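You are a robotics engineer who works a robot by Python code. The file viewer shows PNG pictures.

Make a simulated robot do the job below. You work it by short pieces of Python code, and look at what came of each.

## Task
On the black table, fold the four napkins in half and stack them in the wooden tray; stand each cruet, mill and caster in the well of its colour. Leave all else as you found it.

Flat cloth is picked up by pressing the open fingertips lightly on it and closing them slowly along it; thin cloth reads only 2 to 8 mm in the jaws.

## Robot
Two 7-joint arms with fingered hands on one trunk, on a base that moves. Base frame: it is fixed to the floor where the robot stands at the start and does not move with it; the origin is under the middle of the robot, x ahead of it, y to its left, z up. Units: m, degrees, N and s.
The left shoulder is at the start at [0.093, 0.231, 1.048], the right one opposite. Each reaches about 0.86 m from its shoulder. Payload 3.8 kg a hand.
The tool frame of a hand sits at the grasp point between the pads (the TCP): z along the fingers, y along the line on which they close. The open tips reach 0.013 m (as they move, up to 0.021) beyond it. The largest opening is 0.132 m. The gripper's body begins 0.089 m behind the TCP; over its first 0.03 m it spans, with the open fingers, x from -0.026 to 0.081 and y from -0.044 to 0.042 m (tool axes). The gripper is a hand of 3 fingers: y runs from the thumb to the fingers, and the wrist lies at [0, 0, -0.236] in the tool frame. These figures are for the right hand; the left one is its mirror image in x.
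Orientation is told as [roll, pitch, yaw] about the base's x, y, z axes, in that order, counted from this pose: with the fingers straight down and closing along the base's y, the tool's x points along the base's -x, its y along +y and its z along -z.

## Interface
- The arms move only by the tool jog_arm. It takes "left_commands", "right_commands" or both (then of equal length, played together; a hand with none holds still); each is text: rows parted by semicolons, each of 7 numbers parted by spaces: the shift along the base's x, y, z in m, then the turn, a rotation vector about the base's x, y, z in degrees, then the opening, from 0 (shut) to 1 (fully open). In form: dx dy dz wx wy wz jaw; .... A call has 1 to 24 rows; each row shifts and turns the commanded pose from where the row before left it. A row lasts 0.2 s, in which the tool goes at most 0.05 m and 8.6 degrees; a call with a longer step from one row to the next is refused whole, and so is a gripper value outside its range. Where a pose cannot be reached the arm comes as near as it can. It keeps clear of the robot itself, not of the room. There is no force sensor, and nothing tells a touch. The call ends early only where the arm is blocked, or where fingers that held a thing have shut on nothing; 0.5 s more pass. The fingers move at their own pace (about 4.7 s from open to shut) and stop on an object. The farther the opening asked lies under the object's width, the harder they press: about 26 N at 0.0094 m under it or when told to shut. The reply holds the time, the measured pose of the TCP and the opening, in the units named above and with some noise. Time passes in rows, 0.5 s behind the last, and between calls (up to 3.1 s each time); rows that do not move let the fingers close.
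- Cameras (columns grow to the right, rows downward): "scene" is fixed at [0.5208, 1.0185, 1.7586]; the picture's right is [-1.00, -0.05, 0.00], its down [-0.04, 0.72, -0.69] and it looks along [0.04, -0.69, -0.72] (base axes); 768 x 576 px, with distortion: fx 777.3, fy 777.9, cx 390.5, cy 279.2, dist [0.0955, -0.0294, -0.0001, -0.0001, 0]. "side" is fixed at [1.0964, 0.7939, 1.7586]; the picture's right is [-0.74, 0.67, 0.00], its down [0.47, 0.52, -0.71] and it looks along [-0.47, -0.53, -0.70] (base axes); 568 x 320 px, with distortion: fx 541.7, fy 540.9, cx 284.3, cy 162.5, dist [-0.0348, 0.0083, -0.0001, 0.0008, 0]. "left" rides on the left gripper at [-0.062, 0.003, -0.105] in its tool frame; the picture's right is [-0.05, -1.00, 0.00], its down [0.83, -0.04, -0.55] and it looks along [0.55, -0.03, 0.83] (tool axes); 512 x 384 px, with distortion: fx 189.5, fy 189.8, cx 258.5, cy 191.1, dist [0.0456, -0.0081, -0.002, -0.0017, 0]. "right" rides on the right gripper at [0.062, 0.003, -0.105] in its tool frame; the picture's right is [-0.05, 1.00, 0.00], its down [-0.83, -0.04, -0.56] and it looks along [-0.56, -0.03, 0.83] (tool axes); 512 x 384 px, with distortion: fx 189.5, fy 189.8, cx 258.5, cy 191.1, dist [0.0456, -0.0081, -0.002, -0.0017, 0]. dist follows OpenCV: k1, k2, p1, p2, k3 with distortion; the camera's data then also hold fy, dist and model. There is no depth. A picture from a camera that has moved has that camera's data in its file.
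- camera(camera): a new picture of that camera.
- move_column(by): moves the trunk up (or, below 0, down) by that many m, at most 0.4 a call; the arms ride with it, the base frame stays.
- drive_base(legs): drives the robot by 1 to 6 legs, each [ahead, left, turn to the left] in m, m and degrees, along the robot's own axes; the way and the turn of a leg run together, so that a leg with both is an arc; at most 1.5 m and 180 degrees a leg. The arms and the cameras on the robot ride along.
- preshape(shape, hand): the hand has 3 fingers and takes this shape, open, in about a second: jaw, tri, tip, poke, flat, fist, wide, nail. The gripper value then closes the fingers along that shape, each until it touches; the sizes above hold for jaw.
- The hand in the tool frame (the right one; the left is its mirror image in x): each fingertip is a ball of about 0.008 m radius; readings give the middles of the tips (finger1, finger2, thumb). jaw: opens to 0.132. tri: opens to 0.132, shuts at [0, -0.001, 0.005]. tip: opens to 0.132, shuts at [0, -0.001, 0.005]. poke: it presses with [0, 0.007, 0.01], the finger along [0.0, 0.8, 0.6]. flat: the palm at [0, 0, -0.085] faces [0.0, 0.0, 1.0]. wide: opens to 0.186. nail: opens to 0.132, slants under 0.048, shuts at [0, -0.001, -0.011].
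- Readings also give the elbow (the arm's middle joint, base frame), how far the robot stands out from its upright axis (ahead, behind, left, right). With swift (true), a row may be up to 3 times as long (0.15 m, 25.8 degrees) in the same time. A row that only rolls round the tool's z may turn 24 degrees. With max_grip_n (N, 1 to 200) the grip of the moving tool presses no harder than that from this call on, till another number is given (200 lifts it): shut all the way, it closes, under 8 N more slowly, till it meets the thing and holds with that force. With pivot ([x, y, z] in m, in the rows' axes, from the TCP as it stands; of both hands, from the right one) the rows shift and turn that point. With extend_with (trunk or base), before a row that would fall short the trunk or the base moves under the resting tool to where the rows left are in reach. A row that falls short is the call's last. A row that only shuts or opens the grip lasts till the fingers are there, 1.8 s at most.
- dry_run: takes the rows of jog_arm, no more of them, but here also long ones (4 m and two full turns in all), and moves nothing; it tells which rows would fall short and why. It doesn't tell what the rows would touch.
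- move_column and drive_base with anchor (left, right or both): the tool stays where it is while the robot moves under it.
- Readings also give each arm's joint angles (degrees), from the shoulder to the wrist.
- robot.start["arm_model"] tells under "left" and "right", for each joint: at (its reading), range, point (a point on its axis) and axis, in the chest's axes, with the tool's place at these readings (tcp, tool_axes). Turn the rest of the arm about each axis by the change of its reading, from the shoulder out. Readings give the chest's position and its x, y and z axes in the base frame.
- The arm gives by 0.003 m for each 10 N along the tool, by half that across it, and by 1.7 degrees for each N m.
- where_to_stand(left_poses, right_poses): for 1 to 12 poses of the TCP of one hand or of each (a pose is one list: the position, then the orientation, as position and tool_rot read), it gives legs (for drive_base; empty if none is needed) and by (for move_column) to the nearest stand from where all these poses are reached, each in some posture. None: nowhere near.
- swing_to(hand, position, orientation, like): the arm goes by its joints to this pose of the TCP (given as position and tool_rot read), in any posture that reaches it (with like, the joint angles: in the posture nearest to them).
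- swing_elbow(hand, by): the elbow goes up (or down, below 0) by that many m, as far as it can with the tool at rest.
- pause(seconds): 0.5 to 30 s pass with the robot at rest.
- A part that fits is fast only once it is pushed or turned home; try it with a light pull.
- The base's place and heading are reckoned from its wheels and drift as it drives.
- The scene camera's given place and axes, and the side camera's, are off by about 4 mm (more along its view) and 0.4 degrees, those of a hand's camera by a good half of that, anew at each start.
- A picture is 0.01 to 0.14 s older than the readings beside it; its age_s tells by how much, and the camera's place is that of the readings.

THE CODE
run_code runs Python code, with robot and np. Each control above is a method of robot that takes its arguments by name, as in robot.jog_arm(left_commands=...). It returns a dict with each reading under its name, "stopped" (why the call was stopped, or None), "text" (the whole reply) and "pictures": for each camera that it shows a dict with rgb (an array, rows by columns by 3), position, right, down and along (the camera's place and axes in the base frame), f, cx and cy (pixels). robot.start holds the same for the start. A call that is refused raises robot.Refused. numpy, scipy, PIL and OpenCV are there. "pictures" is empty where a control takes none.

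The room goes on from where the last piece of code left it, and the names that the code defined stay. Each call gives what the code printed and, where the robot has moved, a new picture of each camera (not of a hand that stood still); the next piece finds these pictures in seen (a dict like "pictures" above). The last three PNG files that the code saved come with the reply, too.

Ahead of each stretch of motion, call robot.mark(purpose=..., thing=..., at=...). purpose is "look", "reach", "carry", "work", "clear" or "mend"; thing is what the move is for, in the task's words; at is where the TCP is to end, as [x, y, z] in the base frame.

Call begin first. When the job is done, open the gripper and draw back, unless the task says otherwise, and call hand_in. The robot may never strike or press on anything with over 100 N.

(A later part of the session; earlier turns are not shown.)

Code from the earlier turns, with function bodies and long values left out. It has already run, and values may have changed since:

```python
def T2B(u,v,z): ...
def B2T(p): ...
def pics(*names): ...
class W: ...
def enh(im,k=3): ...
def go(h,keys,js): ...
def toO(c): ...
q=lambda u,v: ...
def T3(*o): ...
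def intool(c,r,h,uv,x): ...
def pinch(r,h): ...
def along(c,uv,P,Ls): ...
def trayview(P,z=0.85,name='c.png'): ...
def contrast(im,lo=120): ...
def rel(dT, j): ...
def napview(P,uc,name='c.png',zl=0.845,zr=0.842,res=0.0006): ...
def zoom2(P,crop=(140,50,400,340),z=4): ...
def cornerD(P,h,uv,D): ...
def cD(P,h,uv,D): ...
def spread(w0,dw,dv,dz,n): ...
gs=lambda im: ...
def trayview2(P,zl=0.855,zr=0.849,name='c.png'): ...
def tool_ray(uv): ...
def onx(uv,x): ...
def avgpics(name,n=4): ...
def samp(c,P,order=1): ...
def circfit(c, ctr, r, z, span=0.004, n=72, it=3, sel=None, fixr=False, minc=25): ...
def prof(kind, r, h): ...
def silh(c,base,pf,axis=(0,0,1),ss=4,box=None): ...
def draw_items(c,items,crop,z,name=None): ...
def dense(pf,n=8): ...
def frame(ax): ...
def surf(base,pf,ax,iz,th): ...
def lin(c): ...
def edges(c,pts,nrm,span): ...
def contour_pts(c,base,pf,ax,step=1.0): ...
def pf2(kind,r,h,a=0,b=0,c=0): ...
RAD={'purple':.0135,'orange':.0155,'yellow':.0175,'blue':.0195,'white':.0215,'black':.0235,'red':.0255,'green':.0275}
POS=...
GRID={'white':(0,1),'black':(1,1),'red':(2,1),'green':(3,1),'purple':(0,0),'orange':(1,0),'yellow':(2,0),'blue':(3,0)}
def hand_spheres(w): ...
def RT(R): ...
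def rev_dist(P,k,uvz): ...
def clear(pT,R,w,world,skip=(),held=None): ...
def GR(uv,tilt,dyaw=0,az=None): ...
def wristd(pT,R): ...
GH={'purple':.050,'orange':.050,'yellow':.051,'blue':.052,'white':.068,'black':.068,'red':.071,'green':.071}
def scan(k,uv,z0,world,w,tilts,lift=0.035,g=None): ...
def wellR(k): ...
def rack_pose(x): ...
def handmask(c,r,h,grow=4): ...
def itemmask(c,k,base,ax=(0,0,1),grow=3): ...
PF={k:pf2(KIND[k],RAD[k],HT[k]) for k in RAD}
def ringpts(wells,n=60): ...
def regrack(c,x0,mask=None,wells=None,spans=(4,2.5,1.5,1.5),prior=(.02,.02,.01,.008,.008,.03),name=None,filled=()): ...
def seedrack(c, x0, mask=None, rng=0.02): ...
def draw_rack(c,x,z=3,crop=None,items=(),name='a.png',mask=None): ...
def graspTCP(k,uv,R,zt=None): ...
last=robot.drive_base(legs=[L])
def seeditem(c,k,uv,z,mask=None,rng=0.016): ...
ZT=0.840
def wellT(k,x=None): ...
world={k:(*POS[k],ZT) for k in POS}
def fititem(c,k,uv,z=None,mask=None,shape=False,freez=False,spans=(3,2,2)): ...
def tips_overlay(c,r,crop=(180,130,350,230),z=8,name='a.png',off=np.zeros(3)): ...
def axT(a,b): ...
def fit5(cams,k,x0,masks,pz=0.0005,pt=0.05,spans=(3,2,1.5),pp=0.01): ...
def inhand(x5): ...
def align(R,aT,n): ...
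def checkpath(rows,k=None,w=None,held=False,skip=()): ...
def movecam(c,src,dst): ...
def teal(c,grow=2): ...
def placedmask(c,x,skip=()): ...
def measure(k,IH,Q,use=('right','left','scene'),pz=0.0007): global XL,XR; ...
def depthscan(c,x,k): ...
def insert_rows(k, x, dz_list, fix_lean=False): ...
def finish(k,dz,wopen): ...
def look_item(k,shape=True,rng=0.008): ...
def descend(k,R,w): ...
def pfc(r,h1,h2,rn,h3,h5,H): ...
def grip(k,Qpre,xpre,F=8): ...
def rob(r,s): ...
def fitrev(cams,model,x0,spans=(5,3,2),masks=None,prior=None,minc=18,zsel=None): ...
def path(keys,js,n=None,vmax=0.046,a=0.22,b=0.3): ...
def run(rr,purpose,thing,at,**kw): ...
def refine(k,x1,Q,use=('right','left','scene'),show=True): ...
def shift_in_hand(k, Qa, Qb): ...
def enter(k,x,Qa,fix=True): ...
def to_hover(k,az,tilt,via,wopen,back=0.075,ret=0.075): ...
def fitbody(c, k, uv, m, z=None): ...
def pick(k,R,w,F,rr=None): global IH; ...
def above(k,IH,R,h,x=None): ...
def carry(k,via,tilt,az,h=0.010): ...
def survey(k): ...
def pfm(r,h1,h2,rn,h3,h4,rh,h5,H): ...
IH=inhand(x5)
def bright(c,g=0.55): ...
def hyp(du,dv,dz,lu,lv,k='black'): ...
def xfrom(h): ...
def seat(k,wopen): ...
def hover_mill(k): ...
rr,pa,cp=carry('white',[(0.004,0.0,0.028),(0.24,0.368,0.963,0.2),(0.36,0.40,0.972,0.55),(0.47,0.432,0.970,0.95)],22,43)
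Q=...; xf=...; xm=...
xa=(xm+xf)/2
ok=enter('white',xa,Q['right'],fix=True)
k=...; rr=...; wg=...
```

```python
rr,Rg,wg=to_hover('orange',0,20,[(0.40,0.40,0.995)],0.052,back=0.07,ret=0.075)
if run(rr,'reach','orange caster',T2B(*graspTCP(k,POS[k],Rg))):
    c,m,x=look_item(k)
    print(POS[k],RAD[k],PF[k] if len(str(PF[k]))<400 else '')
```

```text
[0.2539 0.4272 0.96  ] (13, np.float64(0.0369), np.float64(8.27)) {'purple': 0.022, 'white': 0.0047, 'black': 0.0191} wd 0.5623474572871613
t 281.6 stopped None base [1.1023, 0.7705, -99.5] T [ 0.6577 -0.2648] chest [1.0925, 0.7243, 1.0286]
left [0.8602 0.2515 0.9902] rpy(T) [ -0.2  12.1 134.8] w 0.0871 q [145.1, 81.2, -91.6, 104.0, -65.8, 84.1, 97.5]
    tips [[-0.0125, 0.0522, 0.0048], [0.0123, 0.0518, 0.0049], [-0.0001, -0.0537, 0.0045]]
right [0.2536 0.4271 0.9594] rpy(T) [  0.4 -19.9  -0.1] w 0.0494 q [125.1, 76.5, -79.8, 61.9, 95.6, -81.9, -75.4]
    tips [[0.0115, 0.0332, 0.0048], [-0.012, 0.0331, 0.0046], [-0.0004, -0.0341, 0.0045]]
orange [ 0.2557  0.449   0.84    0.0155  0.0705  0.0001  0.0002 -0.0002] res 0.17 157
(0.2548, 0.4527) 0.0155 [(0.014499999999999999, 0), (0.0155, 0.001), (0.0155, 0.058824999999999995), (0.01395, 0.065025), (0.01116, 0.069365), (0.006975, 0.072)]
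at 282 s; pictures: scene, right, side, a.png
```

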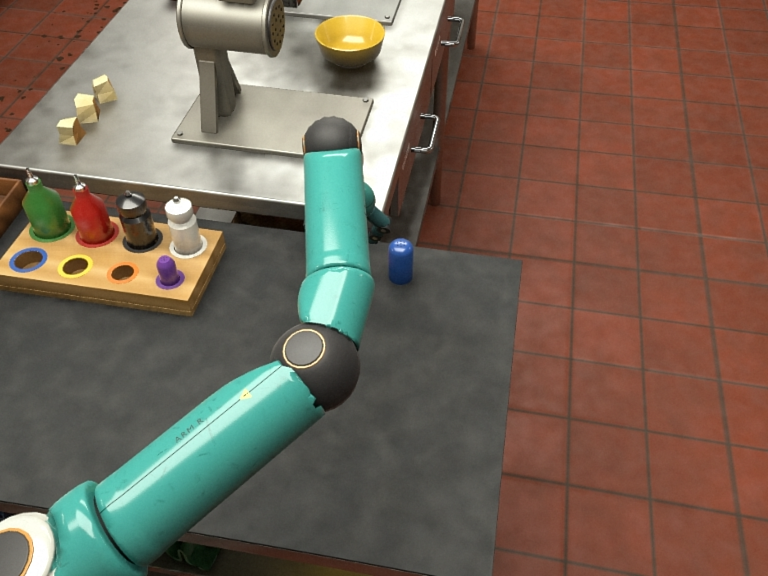

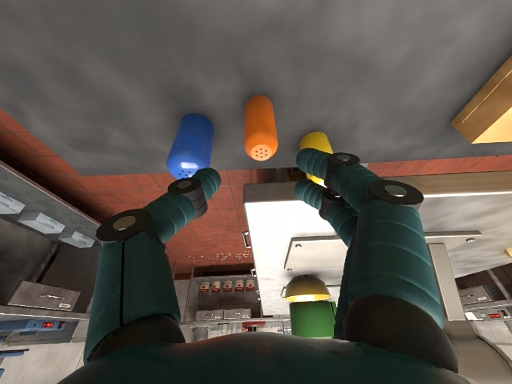

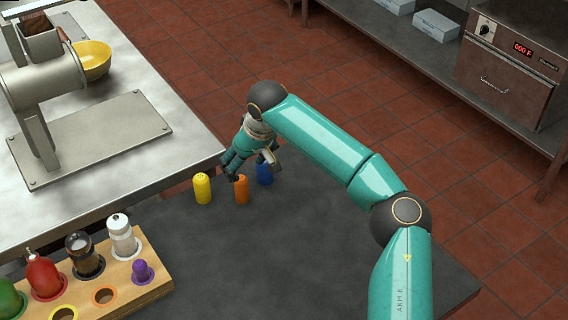

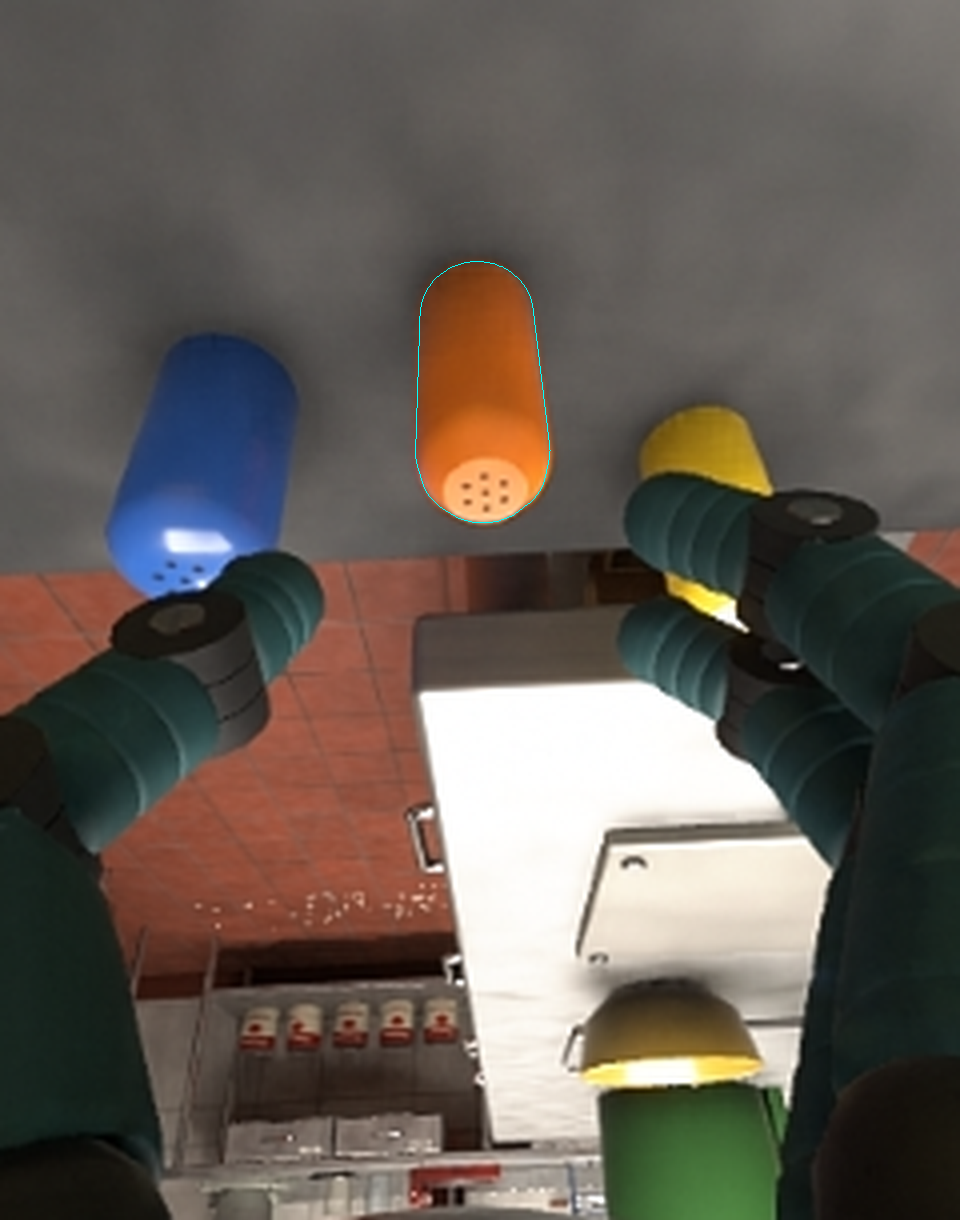

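```python
POS[k]=tuple(x[:2]); world[k]=(*x[:2],ZT); PF[k]=pf2('caster',*x[3:8])
print(GH, world)
# update blue from this picture
for kk in ('blue','yellow'):
    try:
        uv=seeditem(c,kk,POS[kk],ZT,m,0.008); xx=fititem(c,kk,uv,mask=m,shape=False); print(kk,POS[kk],np.round(xx,4),round(fitrev.res,2),len(fitrev.obs[0][0]))
    except Exception as e: print(kk,e)
```

```text
{'purple': 0.05, 'orange': 0.05, 'yellow': 0.051, 'blue': 0.052, 'white': 0.064, 'black': 0.064, 'red': 0.069, 'green': 0.069} {'purple': (np.float64(0.5317704719003675), np.float64(0.36657842285097875), np.float64(0.8517067194614479)), 'orange': (np.float64(0.25572956887484805), np.float64(0.44904126969551333), 0.84), 'yellow': (0.32620000000000005, 0.5035000000000001, 0.84), 'blue': (0.1809, 0.4718, 0.84), 'white': (np.float64(0.5316556532747466), np.float64(0.4435527305070411), np.float64(0.8495121913465009)), 'black': (np.float64(0.6105333135413469), np.float64(0.44444275988981036), np.float64(0.8492976389436404)), 'red': (np.float64(0.6890900474928382), np.float64(0.44518023693029424), np.float64(0.8492019337419173)), 'green': (np.float64(0.7666097342038914), np.float64(0.4464632470991531), np.float64(0.8493660887856833))}
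blue (0.1809, 0.4718) [0.1823 0.4686 0.84  ] 0.14 136
yellow (0.32620000000000005, 0.5035000000000001) [0.3244 0.4994 0.84  ] 0.05 40
at 282 s; pictures: none, as the robot has not moved
```

```python
POS['blue']=(0.1823,0.4686); world['blue']=(0.1823,0.4686,ZT); POS['yellow']=(0.3255,0.4998); world['yellow']=(0.3255,0.4998,ZT)
rr=descend(k,Rg,wg); cp=checkpath(rr)
if min(v for a,v in cp.items() if a!=k)>0.008:
    x5=pick(k,Rg,wg,8,rr); ZP=last['right_position'][2]; print(last['right_grip_width'],ZP,IH)
```

```text
{'orange': 0.0094, 'yellow': 0.0283, 'blue': 0.0141}
t 283.1 stopped None base [1.1023, 0.7705, -99.5] T [ 0.6577 -0.2648] chest [1.0926, 0.7243, 1.0291]
left [0.8602 0.2515 0.9902] rpy(T) [ -0.2  12.1 134.8] w 0.0871 q [145.1, 81.2, -91.6, 104.0, -65.8, 84.0, 97.5]
    tips [[-0.0125, 0.0522, 0.0048], [0.0123, 0.0518, 0.0049], [-0.0001, -0.0537, 0.0045]]
right [0.2553 0.4482 0.8948] rpy(T) [ -0.2 -20.    0.1] w 0.0494 q [119.5, 73.3, -82.5, 59.6, 95.9, -73.8, -76.0]
    tips [[0.0115, 0.0332, 0.0048], [-0.012, 0.0331, 0.0046], [-0.0004, -0.0341, 0.0045]]
seen [0.2565 0.4489 0.8394] axis in tool frame [0.001  0.0012 0.0047] 0.14
t 284.8 stopped None base [1.1023, 0.7705, -99.5] T [ 0.6577 -0.2648] chest [1.0926, 0.7245, 1.0291]
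left [0.8602 0.2514 0.9902] rpy(T) [ -0.2  12.1 134.8] w 0.0871 q [145.1, 81.2, -91.6, 104.0, -65.8, 84.0, 97.5]
    tips [[-0.0125, 0.0522, 0.0048], [0.0123, 0.0518, 0.0049], [-0.0001, -0.0537, 0.0045]]
right [0.2553 0.4478 0.8947] rpy(T) [ -0.2 -20.    0.1] w 0.025 q [119.5, 73.3, -82.5, 59.7, 95.9, -73.8, -76.0]
    tips [[0.0123, 0.0215, 0.0048], [-0.0117, 0.0203, 0.0054], [0.0002, -0.0193, 0.0035]]
pre  [0.2562 0.4488 0.8392 0.0074 0.0104] 
post [0.2554 0.4489 0.8392 0.0202 0.012 ] 0.12
0.025 0.8947 (array([0.018 , 0.0003, 0.0525]), array([-0.3435,  0.0094, -0.9391]))
at 285 s; pictures: scene, right, side, a.png
```

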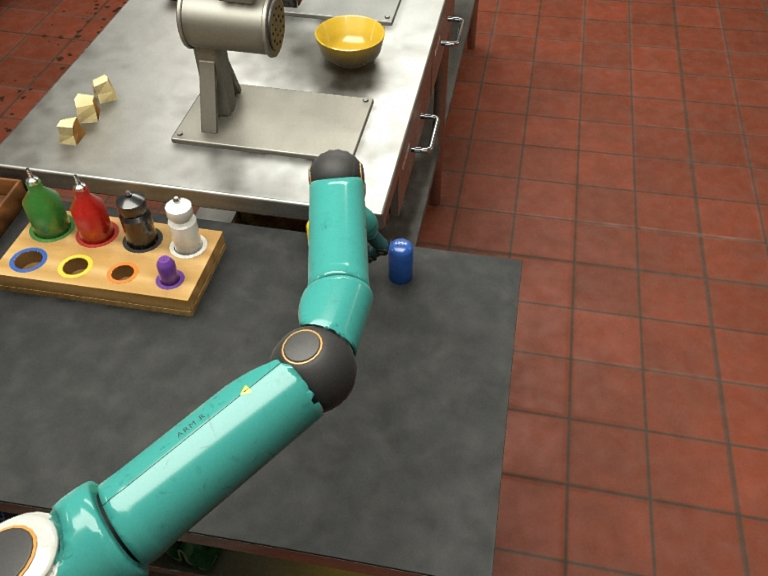

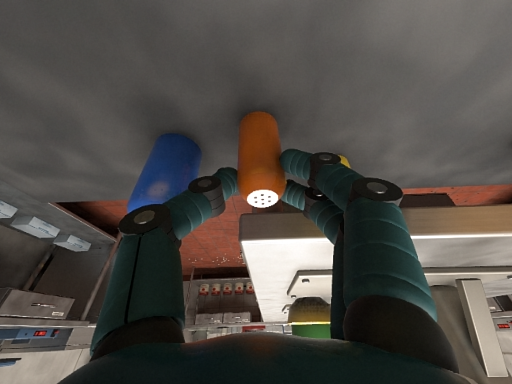

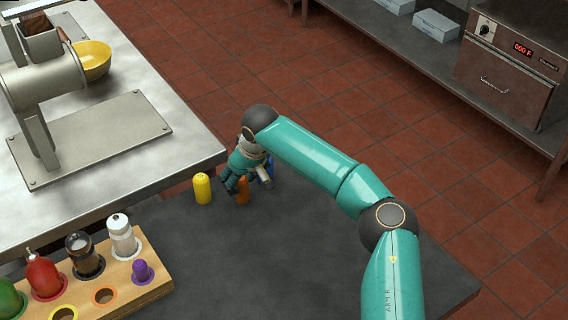

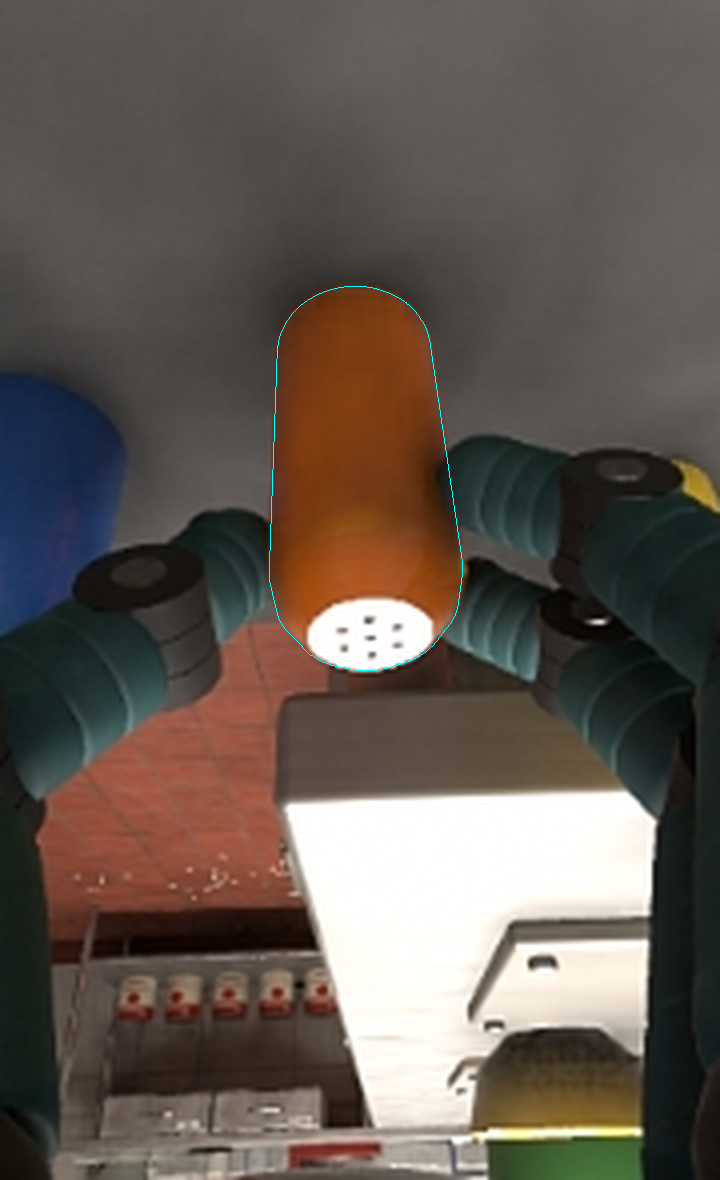

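```python
WP={kk:tuple(wellT(kk)[:2]) for kk in GRID}
scan(k,WP[k],0.8515,world,2*RAD[k]+0.008,(20,))
for az in (0,10,20,30):
    rr,pa,cp=carry(k,[(0,-0.008,0.045),(0.38,0.375,0.985,0.3),(0.53,0.345,0.998,0.7),(0.605,0.358,0.99,1.0)],20,az)
```

```text
t 20   15    20    24    28    23    19    17    18    20    25    25    20 
[0.61   0.3656 0.9402] (15, np.float64(0.0448), np.float64(0.12)) {'purple': 0.0208, 'yellow': 0.0347, 'blue': 0.023, 'black': 0.0394} wd 0.504
[0.6098 0.3658 0.9402] (15, np.float64(0.0448), np.float64(1.59)) {'purple': 0.0208, 'yellow': 0.0347, 'blue': 0.023, 'black': 0.0397} wd 0.501
[0.6097 0.366  0.9402] (15, np.float64(0.0449), np.float64(3.13)) {'purple': 0.0208, 'yellow': 0.0347, 'blue': 0.0231, 'black': 0.0395} wd 0.5
[0.6095 0.3662 0.9402] (15, np.float64(0.045), np.float64(4.59)) {'purple': 0.0208, 'yellow': 0.0347, 'blue': 0.0231, 'black': 0.038} wd 0.502
at 285 s; pictures: none, as the robot has not moved
```

```python
rr,pa,cp=carry(k,[(0,-0.008,0.045),(0.38,0.375,0.985,0.3),(0.53,0.345,0.998,0.7),(0.605,0.358,0.99,1.0)],20,0)
if min(cp.values())>0.010 and run(rr,'carry',k+' caster',T2B(*(pa-[0,0,0.035]))):
    Q,xm,x1,xf=survey(k); print(xm,x1,xf,wellT(k))
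```

```text
[0.61   0.3656 0.9402] (15, np.float64(0.0448), np.float64(0.12)) {'purple': 0.0208, 'yellow': 0.0347, 'blue': 0.023, 'black': 0.0394} wd 0.504
t 288.2 stopped None base [1.1023, 0.7705, -99.5] T [ 0.6577 -0.2648] chest [1.0927, 0.7247, 1.0296]
left [0.8601 0.2515 0.9902] rpy(T) [ -0.1  12.1 134.8] w 0.0871 q [145.0, 81.2, -91.6, 104.1, -65.8, 84.0, 97.5]
    tips [[-0.0125, 0.0522, 0.0048], [0.0123, 0.0518, 0.0049], [-0.0001, -0.0537, 0.0045]]
right [0.6097 0.3657 0.9404] rpy(T) [  0.3 -20.2  -0.2] w 0.0247 q [134.1, 47.9, -82.8, 82.6, 89.6, -83.7, -24.9]
    tips [[0.0123, 0.0215, 0.0048], [-0.0123, 0.0198, 0.0044], [0.0002, -0.0193, 0.0035]]
rack R [0.5323 0.3665 0.8768 0.0065 0.0047 0.0137] (366, 0.218)
rack L [ 0.5313  0.363   0.8784  0.0002 -0.0054  0.0134] (312, 0.097)
carried            foot du,dv,dz mm [-0.14 -0.58  8.48] lean deg [-0.01  0.26] res 0.00 []
right              foot du,dv,dz mm [0.16 0.04 7.87] lean deg [0.38 0.38] res 0.20 [151]
right+left         foot du,dv,dz mm [0.26 0.5  6.75] lean deg [0.   1.69] res 0.21 [157, 59]
right+scene        foot du,dv,dz mm [0.18 0.46 6.61] lean deg [0.1  2.04] res 0.20 [155, 51]
right+left         foot du,dv,dz mm [0.26 0.5  6.75] lean deg [0.   1.69] res 0.21 [157, 59]
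right+left         foot mm [0.31 1.06 5.77] lean [-0.16  0.74] dr [-0.08  0.02 -0.07 -0.22] res 0.14 [105, 51]
right+left+scene   foot mm [0.31 1.2  5.76] lean [-0.07 -0.21] dr [-0.09 -0.02 -0.07 -0.04 -0.13 -0.24] res 0.17 [104, 57, 52]
[0.6106 0.3681 0.8832 0.0043 0.0231] [0.6105 0.3676 0.8843 0.0113 0.0003] [ 0.6106  0.3688  0.8822  0.0035 -0.0101] [0.6103 0.3676 0.8765]
at 288 s; pictures: scene, right, side, a.png
```

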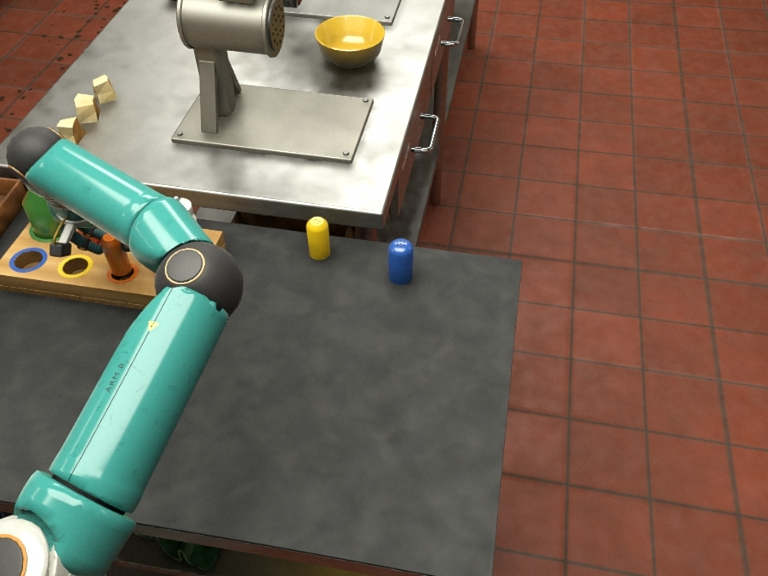

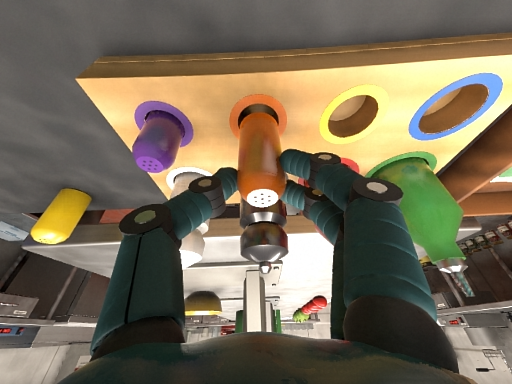

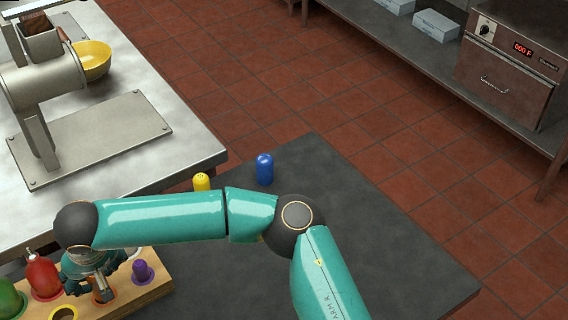

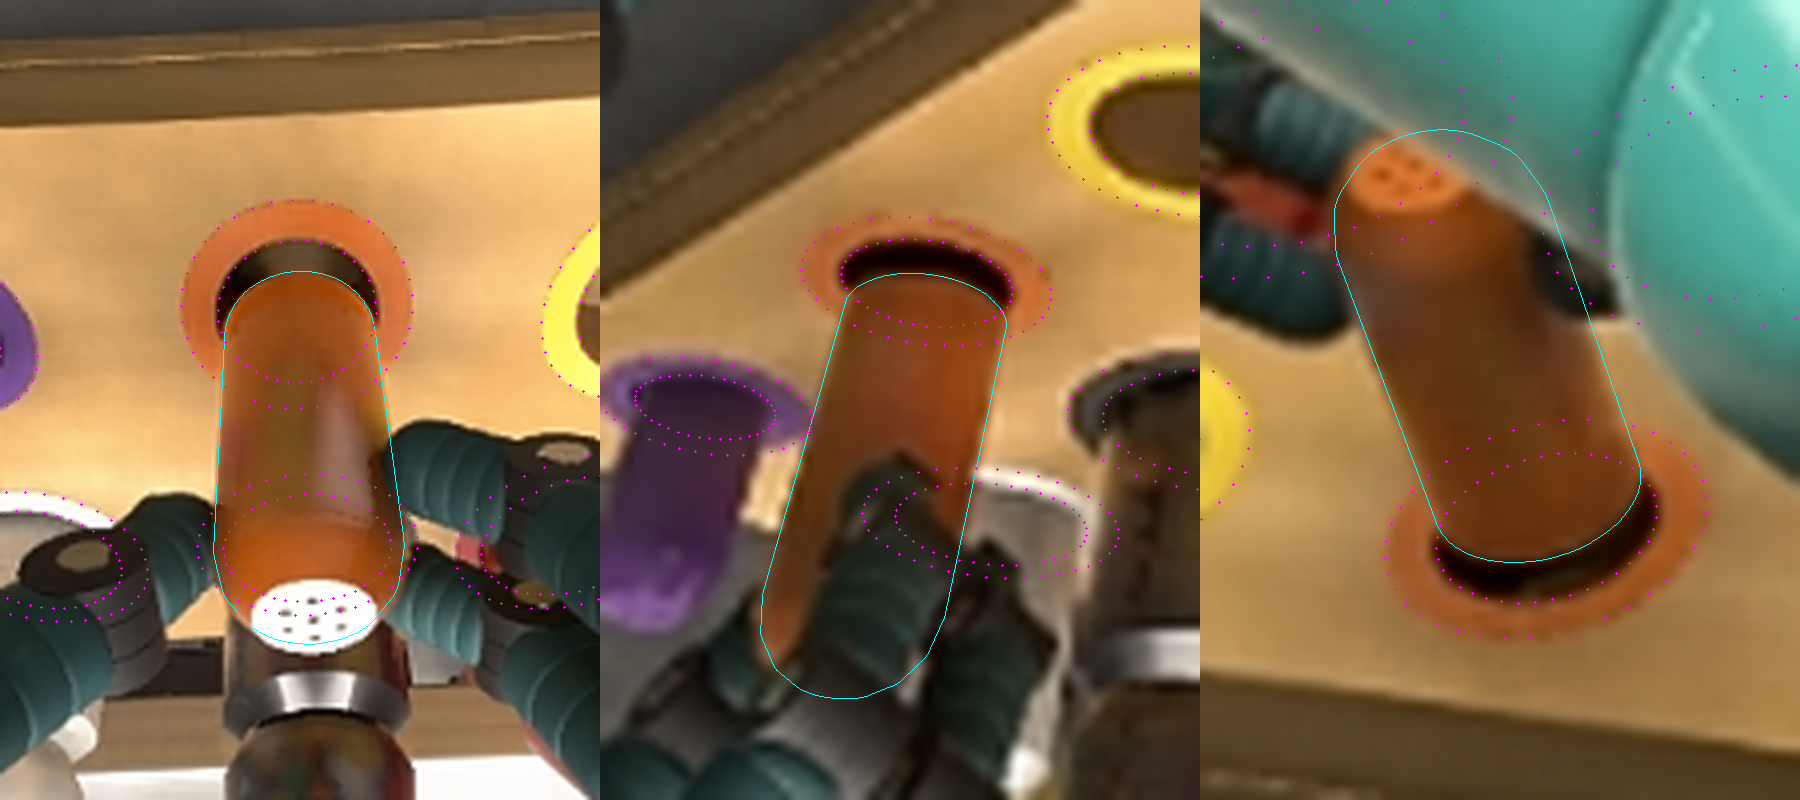

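```python
xa=(xm+xf+x1)/3; print(xa)
ok=enter(k,xa,Q['right'],fix=True)
if ok: seat(k,2*RAD[k]+0.010)
```

```text
[0.6106 0.3681 0.8833 0.0064 0.0044]
t 289.9 stopped None base [1.1023, 0.7705, -99.5] T [ 0.6577 -0.2648] chest [1.0927, 0.7247, 1.0296]
left [0.8602 0.2515 0.9901] rpy(T) [ -0.1  12.1 134.8] w 0.0871 q [145.0, 81.2, -91.6, 104.1, -65.8, 84.0, 97.5]
    tips [[-0.0125, 0.0522, 0.0048], [0.0123, 0.0518, 0.0049], [-0.0001, -0.0537, 0.0045]]
right [0.6096 0.3644 0.9244] rpy(T) [  0.4 -20.7  -0.2] w 0.0247 q [132.6, 48.3, -83.2, 84.7, 87.9, -82.2, -23.3]
    tips [[0.0123, 0.0215, 0.0048], [-0.0123, 0.0198, 0.0044], [0.0002, -0.0193, 0.0035]]
lag mm [ 0.3 -0.2 -0.2] shift px [ 0.02 -0.03] 0.992
t 290.6 stopped None base [1.1022, 0.7705, -99.5] T [ 0.6576 -0.2647] chest [1.0927, 0.7248, 1.03]
left [0.8602 0.2515 0.9902] rpy(T) [ -0.2  12.1 134.8] w 0.0871 q [145.0, 81.2, -91.7, 104.1, -65.9, 83.9, 97.5]
    tips [[-0.0125, 0.0522, 0.0048], [0.0123, 0.0518, 0.0049], [-0.0001, -0.0537, 0.0045]]
right [0.6092 0.3646 0.9098] rpy(T) [  0.4 -20.8  -0.1] w 0.025 q [132.0, 48.4, -84.9, 85.7, 87.4, -80.1, -22.4]
    tips [[0.0123, 0.0215, 0.0048], [-0.0123, 0.0198, 0.0044], [0.0002, -0.0193, 0.0035]]
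set down [0.6092 0.3646 0.9098]
t 291.8 stopped None base [1.1023, 0.7705, -99.5] T [ 0.6577 -0.2648] chest [1.0927, 0.7248, 1.0299]
left [0.8602 0.2515 0.9902] rpy(T) [ -0.2  12.1 134.8] w 0.0871 q [145.0, 81.2, -91.7, 104.1, -65.9, 83.9, 97.5]
    tips [[-0.0125, 0.0522, 0.0048], [0.0123, 0.0518, 0.0049], [-0.0001, -0.0537, 0.0045]]
right [0.6093 0.3642 0.9085] rpy(T) [  0.4 -20.7  -0.1] w 0.0403 q [131.9, 48.4, -84.9, 85.8, 87.4, -80.1, -22.3]
    tips [[0.0123, 0.0276, 0.0051], [-0.0123, 0.0273, 0.005], [-0.0004, -0.0289, 0.0041]]
at 292 s; pictures: scene, right, side, b.png
```

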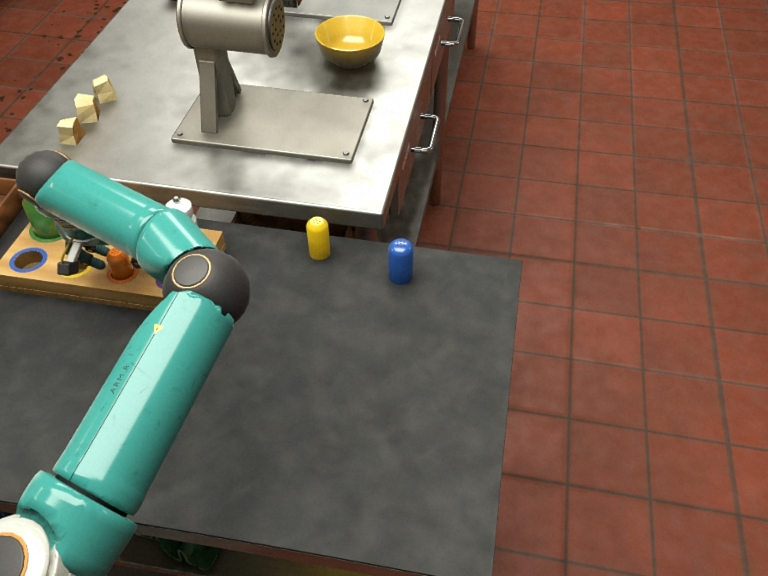

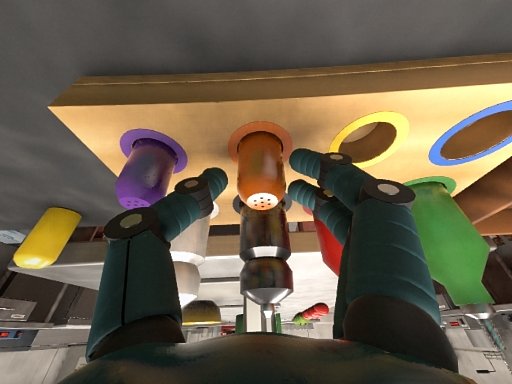

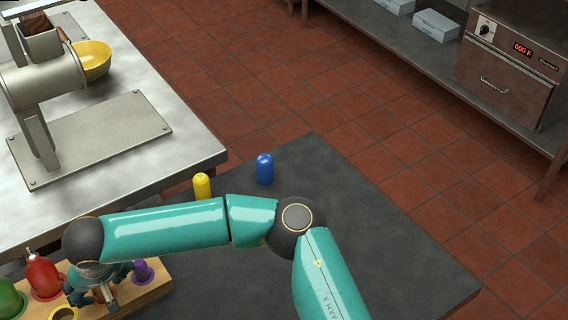

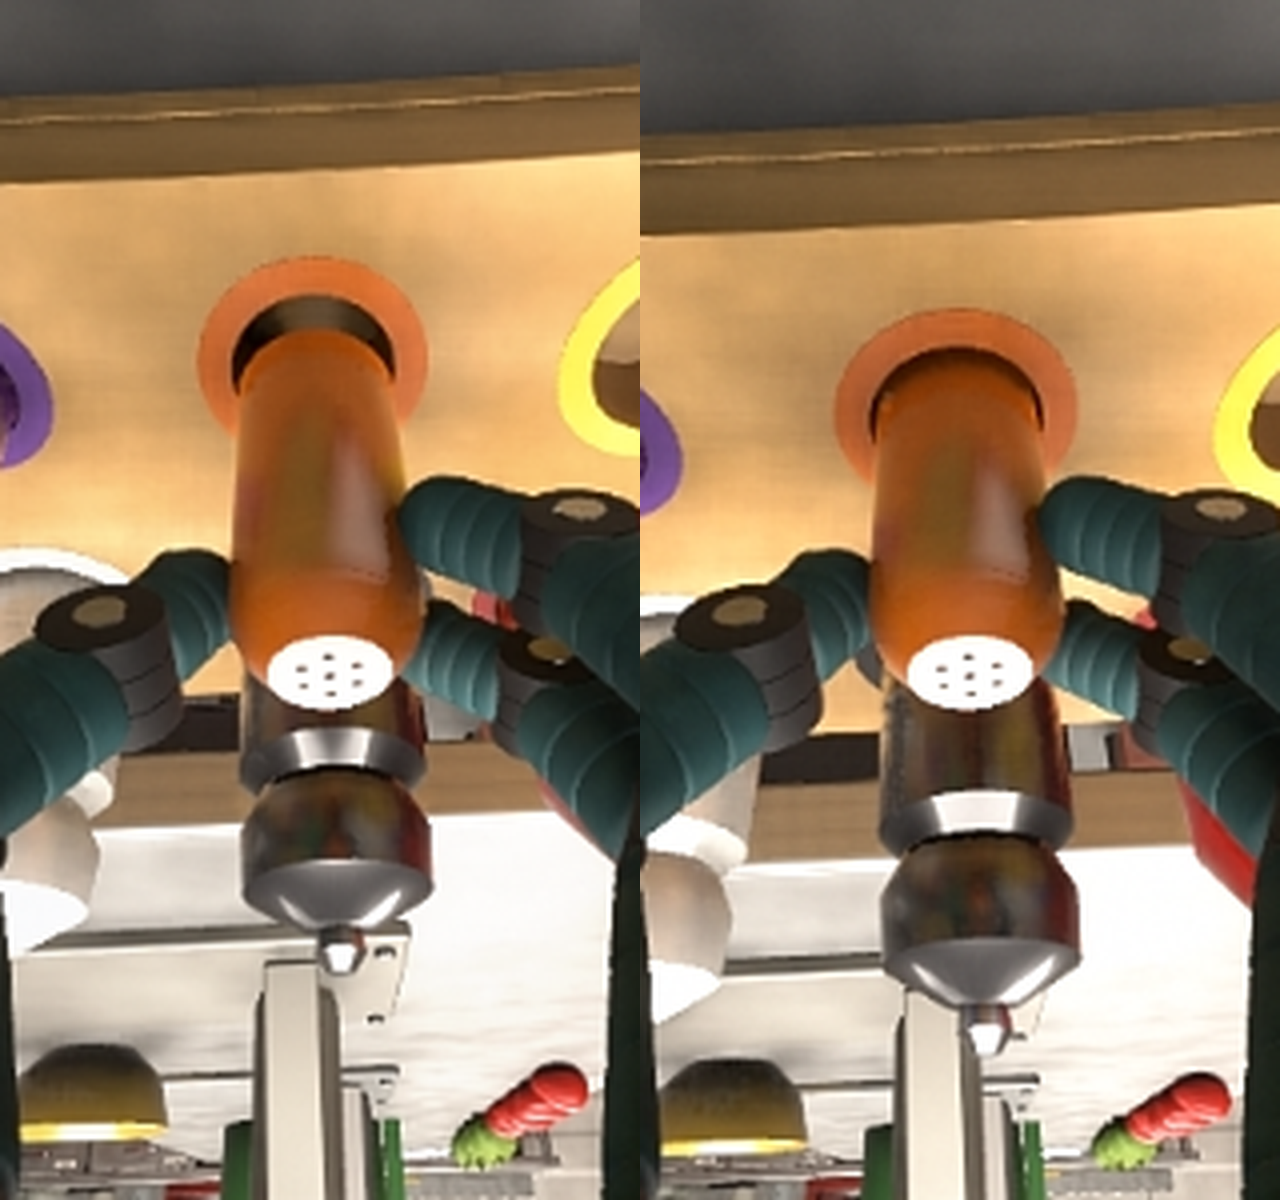

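```python
k='yellow'
scan(k,WP[k],0.8515,world,2*RAD[k]+0.008,(20,27))
rr,Rg,wg=to_hover('yellow',0,27,[(0.48,0.36,0.99),(0.37,0.42,0.985)],0.041,back=0.07,ret=0.07)
print(wristd(graspTCP(k,POS[k],Rg),Rg))
```

```text
t 20   12    17    21    24    20    17    15    16    19    24    22    17 
   t 27   13    17    21    25    21    17    14    14    16    20    22    18 
[0.3248 0.466  0.9574] (11, np.float64(0.0489), np.float64(0.98)) {'purple': 0.0224, 'orange': 0.0054} wd 0.5532848343040876
0.5742979001816714
at 292 s; pictures: none, as the robot has not moved
```

```python
if run(rr,'reach','yellow caster',T2B(*graspTCP(k,POS[k],Rg))):
    c,m,x=look_item(k)
```

```text
t 294.4 stopped None base [1.1023, 0.7705, -99.5] T [ 0.6577 -0.2648] chest [1.0927, 0.7248, 1.0299]
left [0.8602 0.2515 0.9901] rpy(T) [ -0.2  12.1 134.8] w 0.0871 q [145.0, 81.2, -91.7, 104.1, -65.9, 83.9, 97.5]
    tips [[-0.0125, 0.0522, 0.0048], [0.0123, 0.0518, 0.0049], [-0.0001, -0.0537, 0.0045]]
right [0.3248 0.4668 0.9577] rpy(T) [  0.  -27.    0.1] w 0.0528 q [126.0, 70.6, -81.7, 65.5, 91.0, -73.7, -65.4]
    tips [[0.012, 0.0348, 0.0048], [-0.0123, 0.0338, 0.0052], [-0.0003, -0.0348, 0.0037]]
yellow [ 0.3266  0.5009  0.84    0.0176  0.0733  0.0004  0.0004 -0.0007] res 0.1 179
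at 294 s; pictures: scene, right, side, a.png
```

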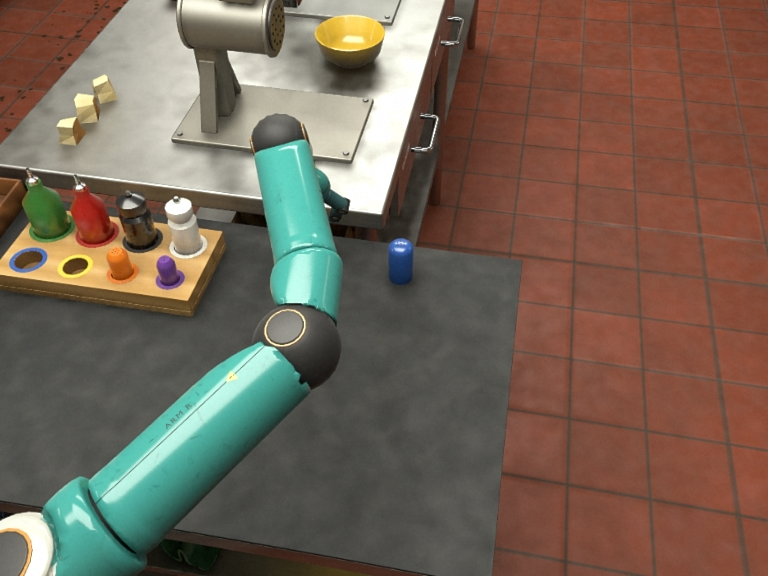

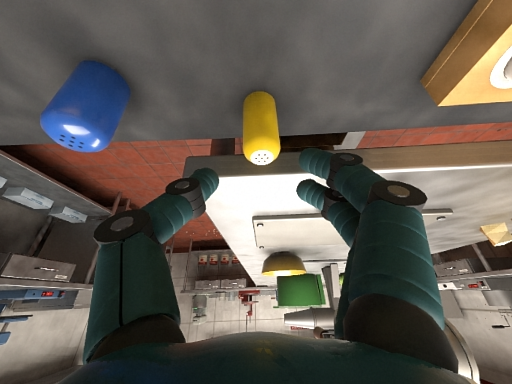

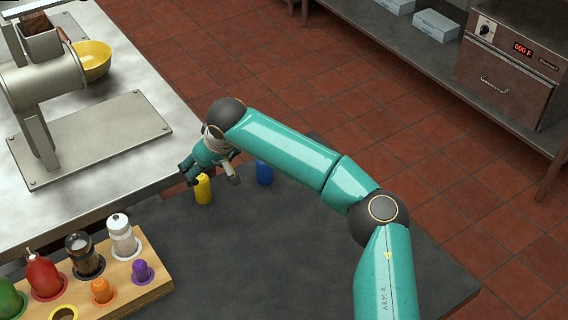

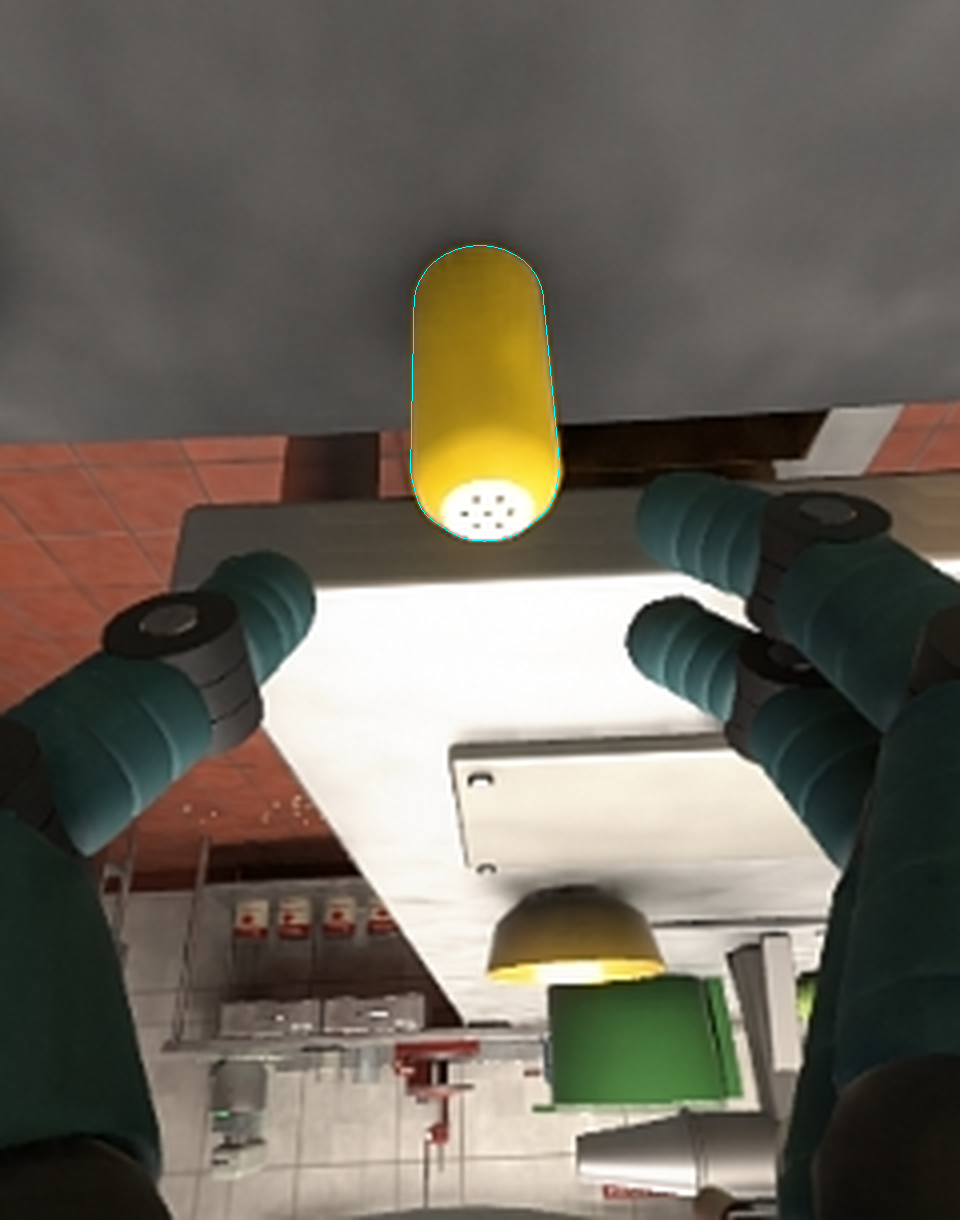

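```python
POS[k]=tuple(x[:2]); world[k]=(*x[:2],ZT); PF[k]=pf2('caster',*x[3:8])
x5=pick(k,Rg,wg,8); ZP=last['right_position'][2]; print(last['right_grip_width'],ZP,IH)
if x5 is not None:
    for az in (0,10,30,40):
        rr,pa,cp=carry(k,[(0,-0.012,0.045),(0.41,0.395,0.99,0.25),(0.54,0.345,1.003,0.6),(0.68,0.355,1.0,1.0)],27,az)
```

```text
{'yellow': 0.0094}
t 296.1 stopped None base [1.1023, 0.7705, -99.5] T [ 0.6577 -0.2648] chest [1.0927, 0.7249, 1.0299]
left [0.8602 0.2514 0.9902] rpy(T) [ -0.2  12.1 134.8] w 0.0871 q [145.0, 81.2, -91.7, 104.1, -65.9, 83.9, 97.5]
    tips [[-0.0125, 0.0522, 0.0048], [0.0123, 0.0518, 0.0049], [-0.0001, -0.0537, 0.0045]]
right [0.3264 0.4989 0.8946] rpy(T) [  0.2 -27.1  -0.2] w 0.0528 q [119.5, 64.5, -81.0, 57.2, 89.7, -67.3, -68.2]
    tips [[0.012, 0.0348, 0.0048], [-0.0123, 0.0338, 0.0052], [-0.0003, -0.0348, 0.0037]]
seen [0.3275 0.5009 0.8385] axis in tool frame [-0.0001  0.0011  0.0041] 0.22
t 297.8 stopped None base [1.1023, 0.7705, -99.5] T [ 0.6577 -0.2648] chest [1.0927, 0.7248, 1.0299]
left [0.8602 0.2515 0.9902] rpy(T) [ -0.1  12.1 134.8] w 0.0871 q [145.0, 81.2, -91.7, 104.1, -65.9, 83.9, 97.5]
    tips [[-0.0125, 0.0522, 0.0048], [0.0123, 0.0518, 0.0049], [-0.0001, -0.0537, 0.0045]]
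right [0.3263 0.4989 0.8946] rpy(T) [  0.2 -27.1  -0.3] w 0.0305 q [119.5, 64.5, -81.0, 57.2, 89.6, -67.3, -68.2]
    tips [[0.0123, 0.0239, 0.005], [-0.0117, 0.0231, 0.0044], [-0.0004, -0.0232, 0.0044]]
pre  [ 0.3273  0.501   0.8385  0.0081 -0.0092] 
post [ 0.3262  0.5015  0.8385  0.0123 -0.0066] 0.11
0.0305 0.8946 (array([ 0.0232, -0.0002,  0.0512]), array([-0.4578,  0.0072, -0.889 ]))
[0.6881 0.3659 0.9422] (16, np.float64(0.046), np.float64(0.05)) {'purple': 0.0246, 'orange': 0.0244, 'red': 0.0363} wd 0.513
[0.6876 0.366  0.9422] (16, np.float64(0.0459), np.float64(1.38)) {'purple': 0.0247, 'orange': 0.0244, 'red': 0.0363} wd 0.505
[0.6868 0.3664 0.9422] (16, np.float64(0.046), np.float64(4.03)) {'purple': 0.0247, 'orange': 0.0245, 'red': 0.0359} wd 0.501
[0.6864 0.3667 0.9422] (16, np.float64(0.0461), np.float64(5.29)) {'purple': 0.0247, 'orange': 0.0245, 'black': 0.0382, 'red': 0.0316} wd 0.505
at 298 s; pictures: scene, right, side, a.png
```

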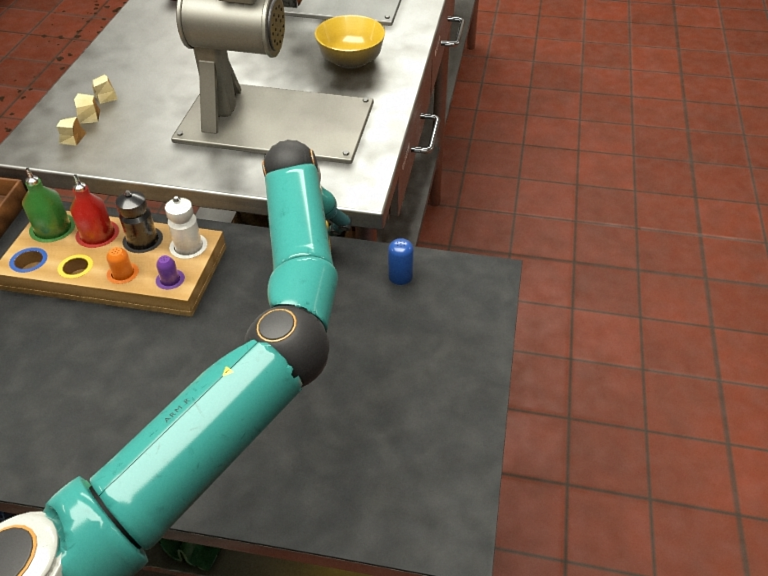

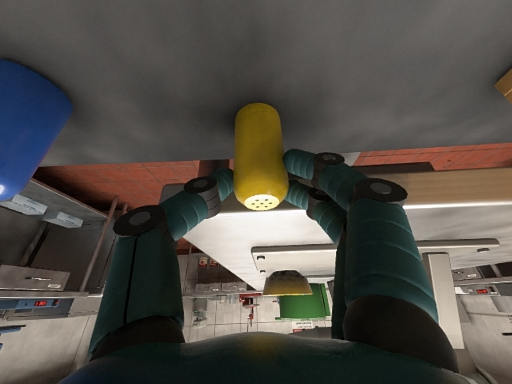

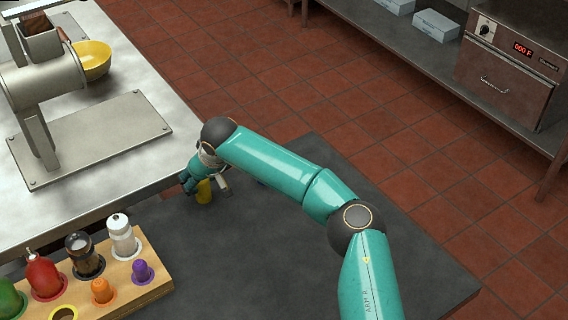

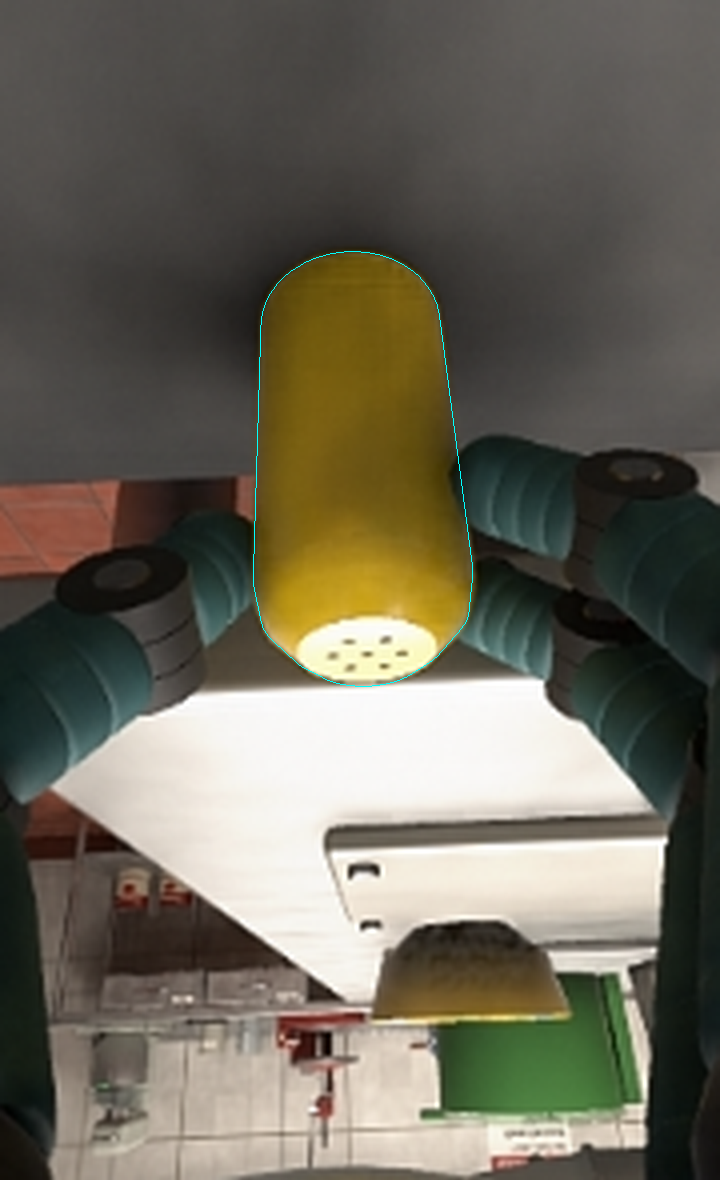

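```python
rr,pa,cp=carry(k,[(0,-0.012,0.045),(0.41,0.395,0.99,0.25),(0.54,0.345,1.003,0.6),(0.68,0.355,1.0,1.0)],27,0)
if min(cp.values())>0.010 and run(rr,'carry',k+' caster',T2B(*(pa-[0,0,0.035]))):
    Q,xm,x1,xf=survey(k); print(xm,x1,xf,wellT(k))
```

```text
[0.6881 0.3659 0.9422] (16, np.float64(0.046), np.float64(0.05)) {'purple': 0.0246, 'orange': 0.0244, 'red': 0.0363} wd 0.513
t 301.4 stopped None base [1.1023, 0.7705, -99.5] T [ 0.6577 -0.2648] chest [1.0928, 0.7246, 1.0292]
left [0.8603 0.2516 0.9902] rpy(T) [ -0.1  12.1 134.8] w 0.0871 q [145.1, 81.2, -91.6, 104.0, -65.8, 84.0, 97.5]
    tips [[-0.0125, 0.0522, 0.0048], [0.0123, 0.0518, 0.0049], [-0.0001, -0.0537, 0.0045]]
right [0.6886 0.366  0.9424] rpy(T) [  0.6 -27.3  -0.2] w 0.0298 q [136.9, 37.5, -84.6, 79.7, 83.3, -81.0, -16.3]
    tips [[0.0119, 0.0223, 0.0051], [-0.0117, 0.0231, 0.0044], [-0.0004, -0.0232, 0.0044]]
rack R [0.5331 0.3664 0.877  0.0075 0.0029 0.0134] (322, 0.177)
rack L [ 0.5313  0.3631  0.8784 -0.0001 -0.0049  0.0141] (227, 0.108)
carried            foot du,dv,dz mm [-0.21  0.42  9.7 ] lean deg [-0.29  0.38] res 0.00 []
right              foot du,dv,dz mm [0.09 1.87 8.85] lean deg [ 0.05 -0.72] res 0.26 [191]
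right+left         foot du,dv,dz mm [0.14 2.14 8.24] lean deg [-0.03  0.08] res 0.27 [189, 68]
right+scene        foot du,dv,dz mm [0.08 2.17 7.91] lean deg [-0.04  0.86] res 0.23 [190, 54]
right+left         foot du,dv,dz mm [0.14 2.14 8.24] lean deg [-0.03  0.08] res 0.27 [189, 68]
right+left         foot mm [0.26 2.87 7.05] lean [-0.29 -1.52] dr [-0.24  0.14 -0.02  0.02] res 0.13 [126, 65]
right+left+scene   foot mm [0.25 2.95 6.92] lean [-0.28 -1.57] dr [-0.24  0.14 -0.02  0.04 -0.09 -0.2 ] res 0.12 [125, 64, 53]
[ 0.6892  0.3705  0.8848  0.0024 -0.006 ] [ 0.6892  0.3703  0.8854  0.004  -0.02  ] [ 0.6893  0.3714  0.8835 -0.0015 -0.0349] [0.6891 0.3685 0.8766]
at 301 s; pictures: scene, right, side, a.png
```

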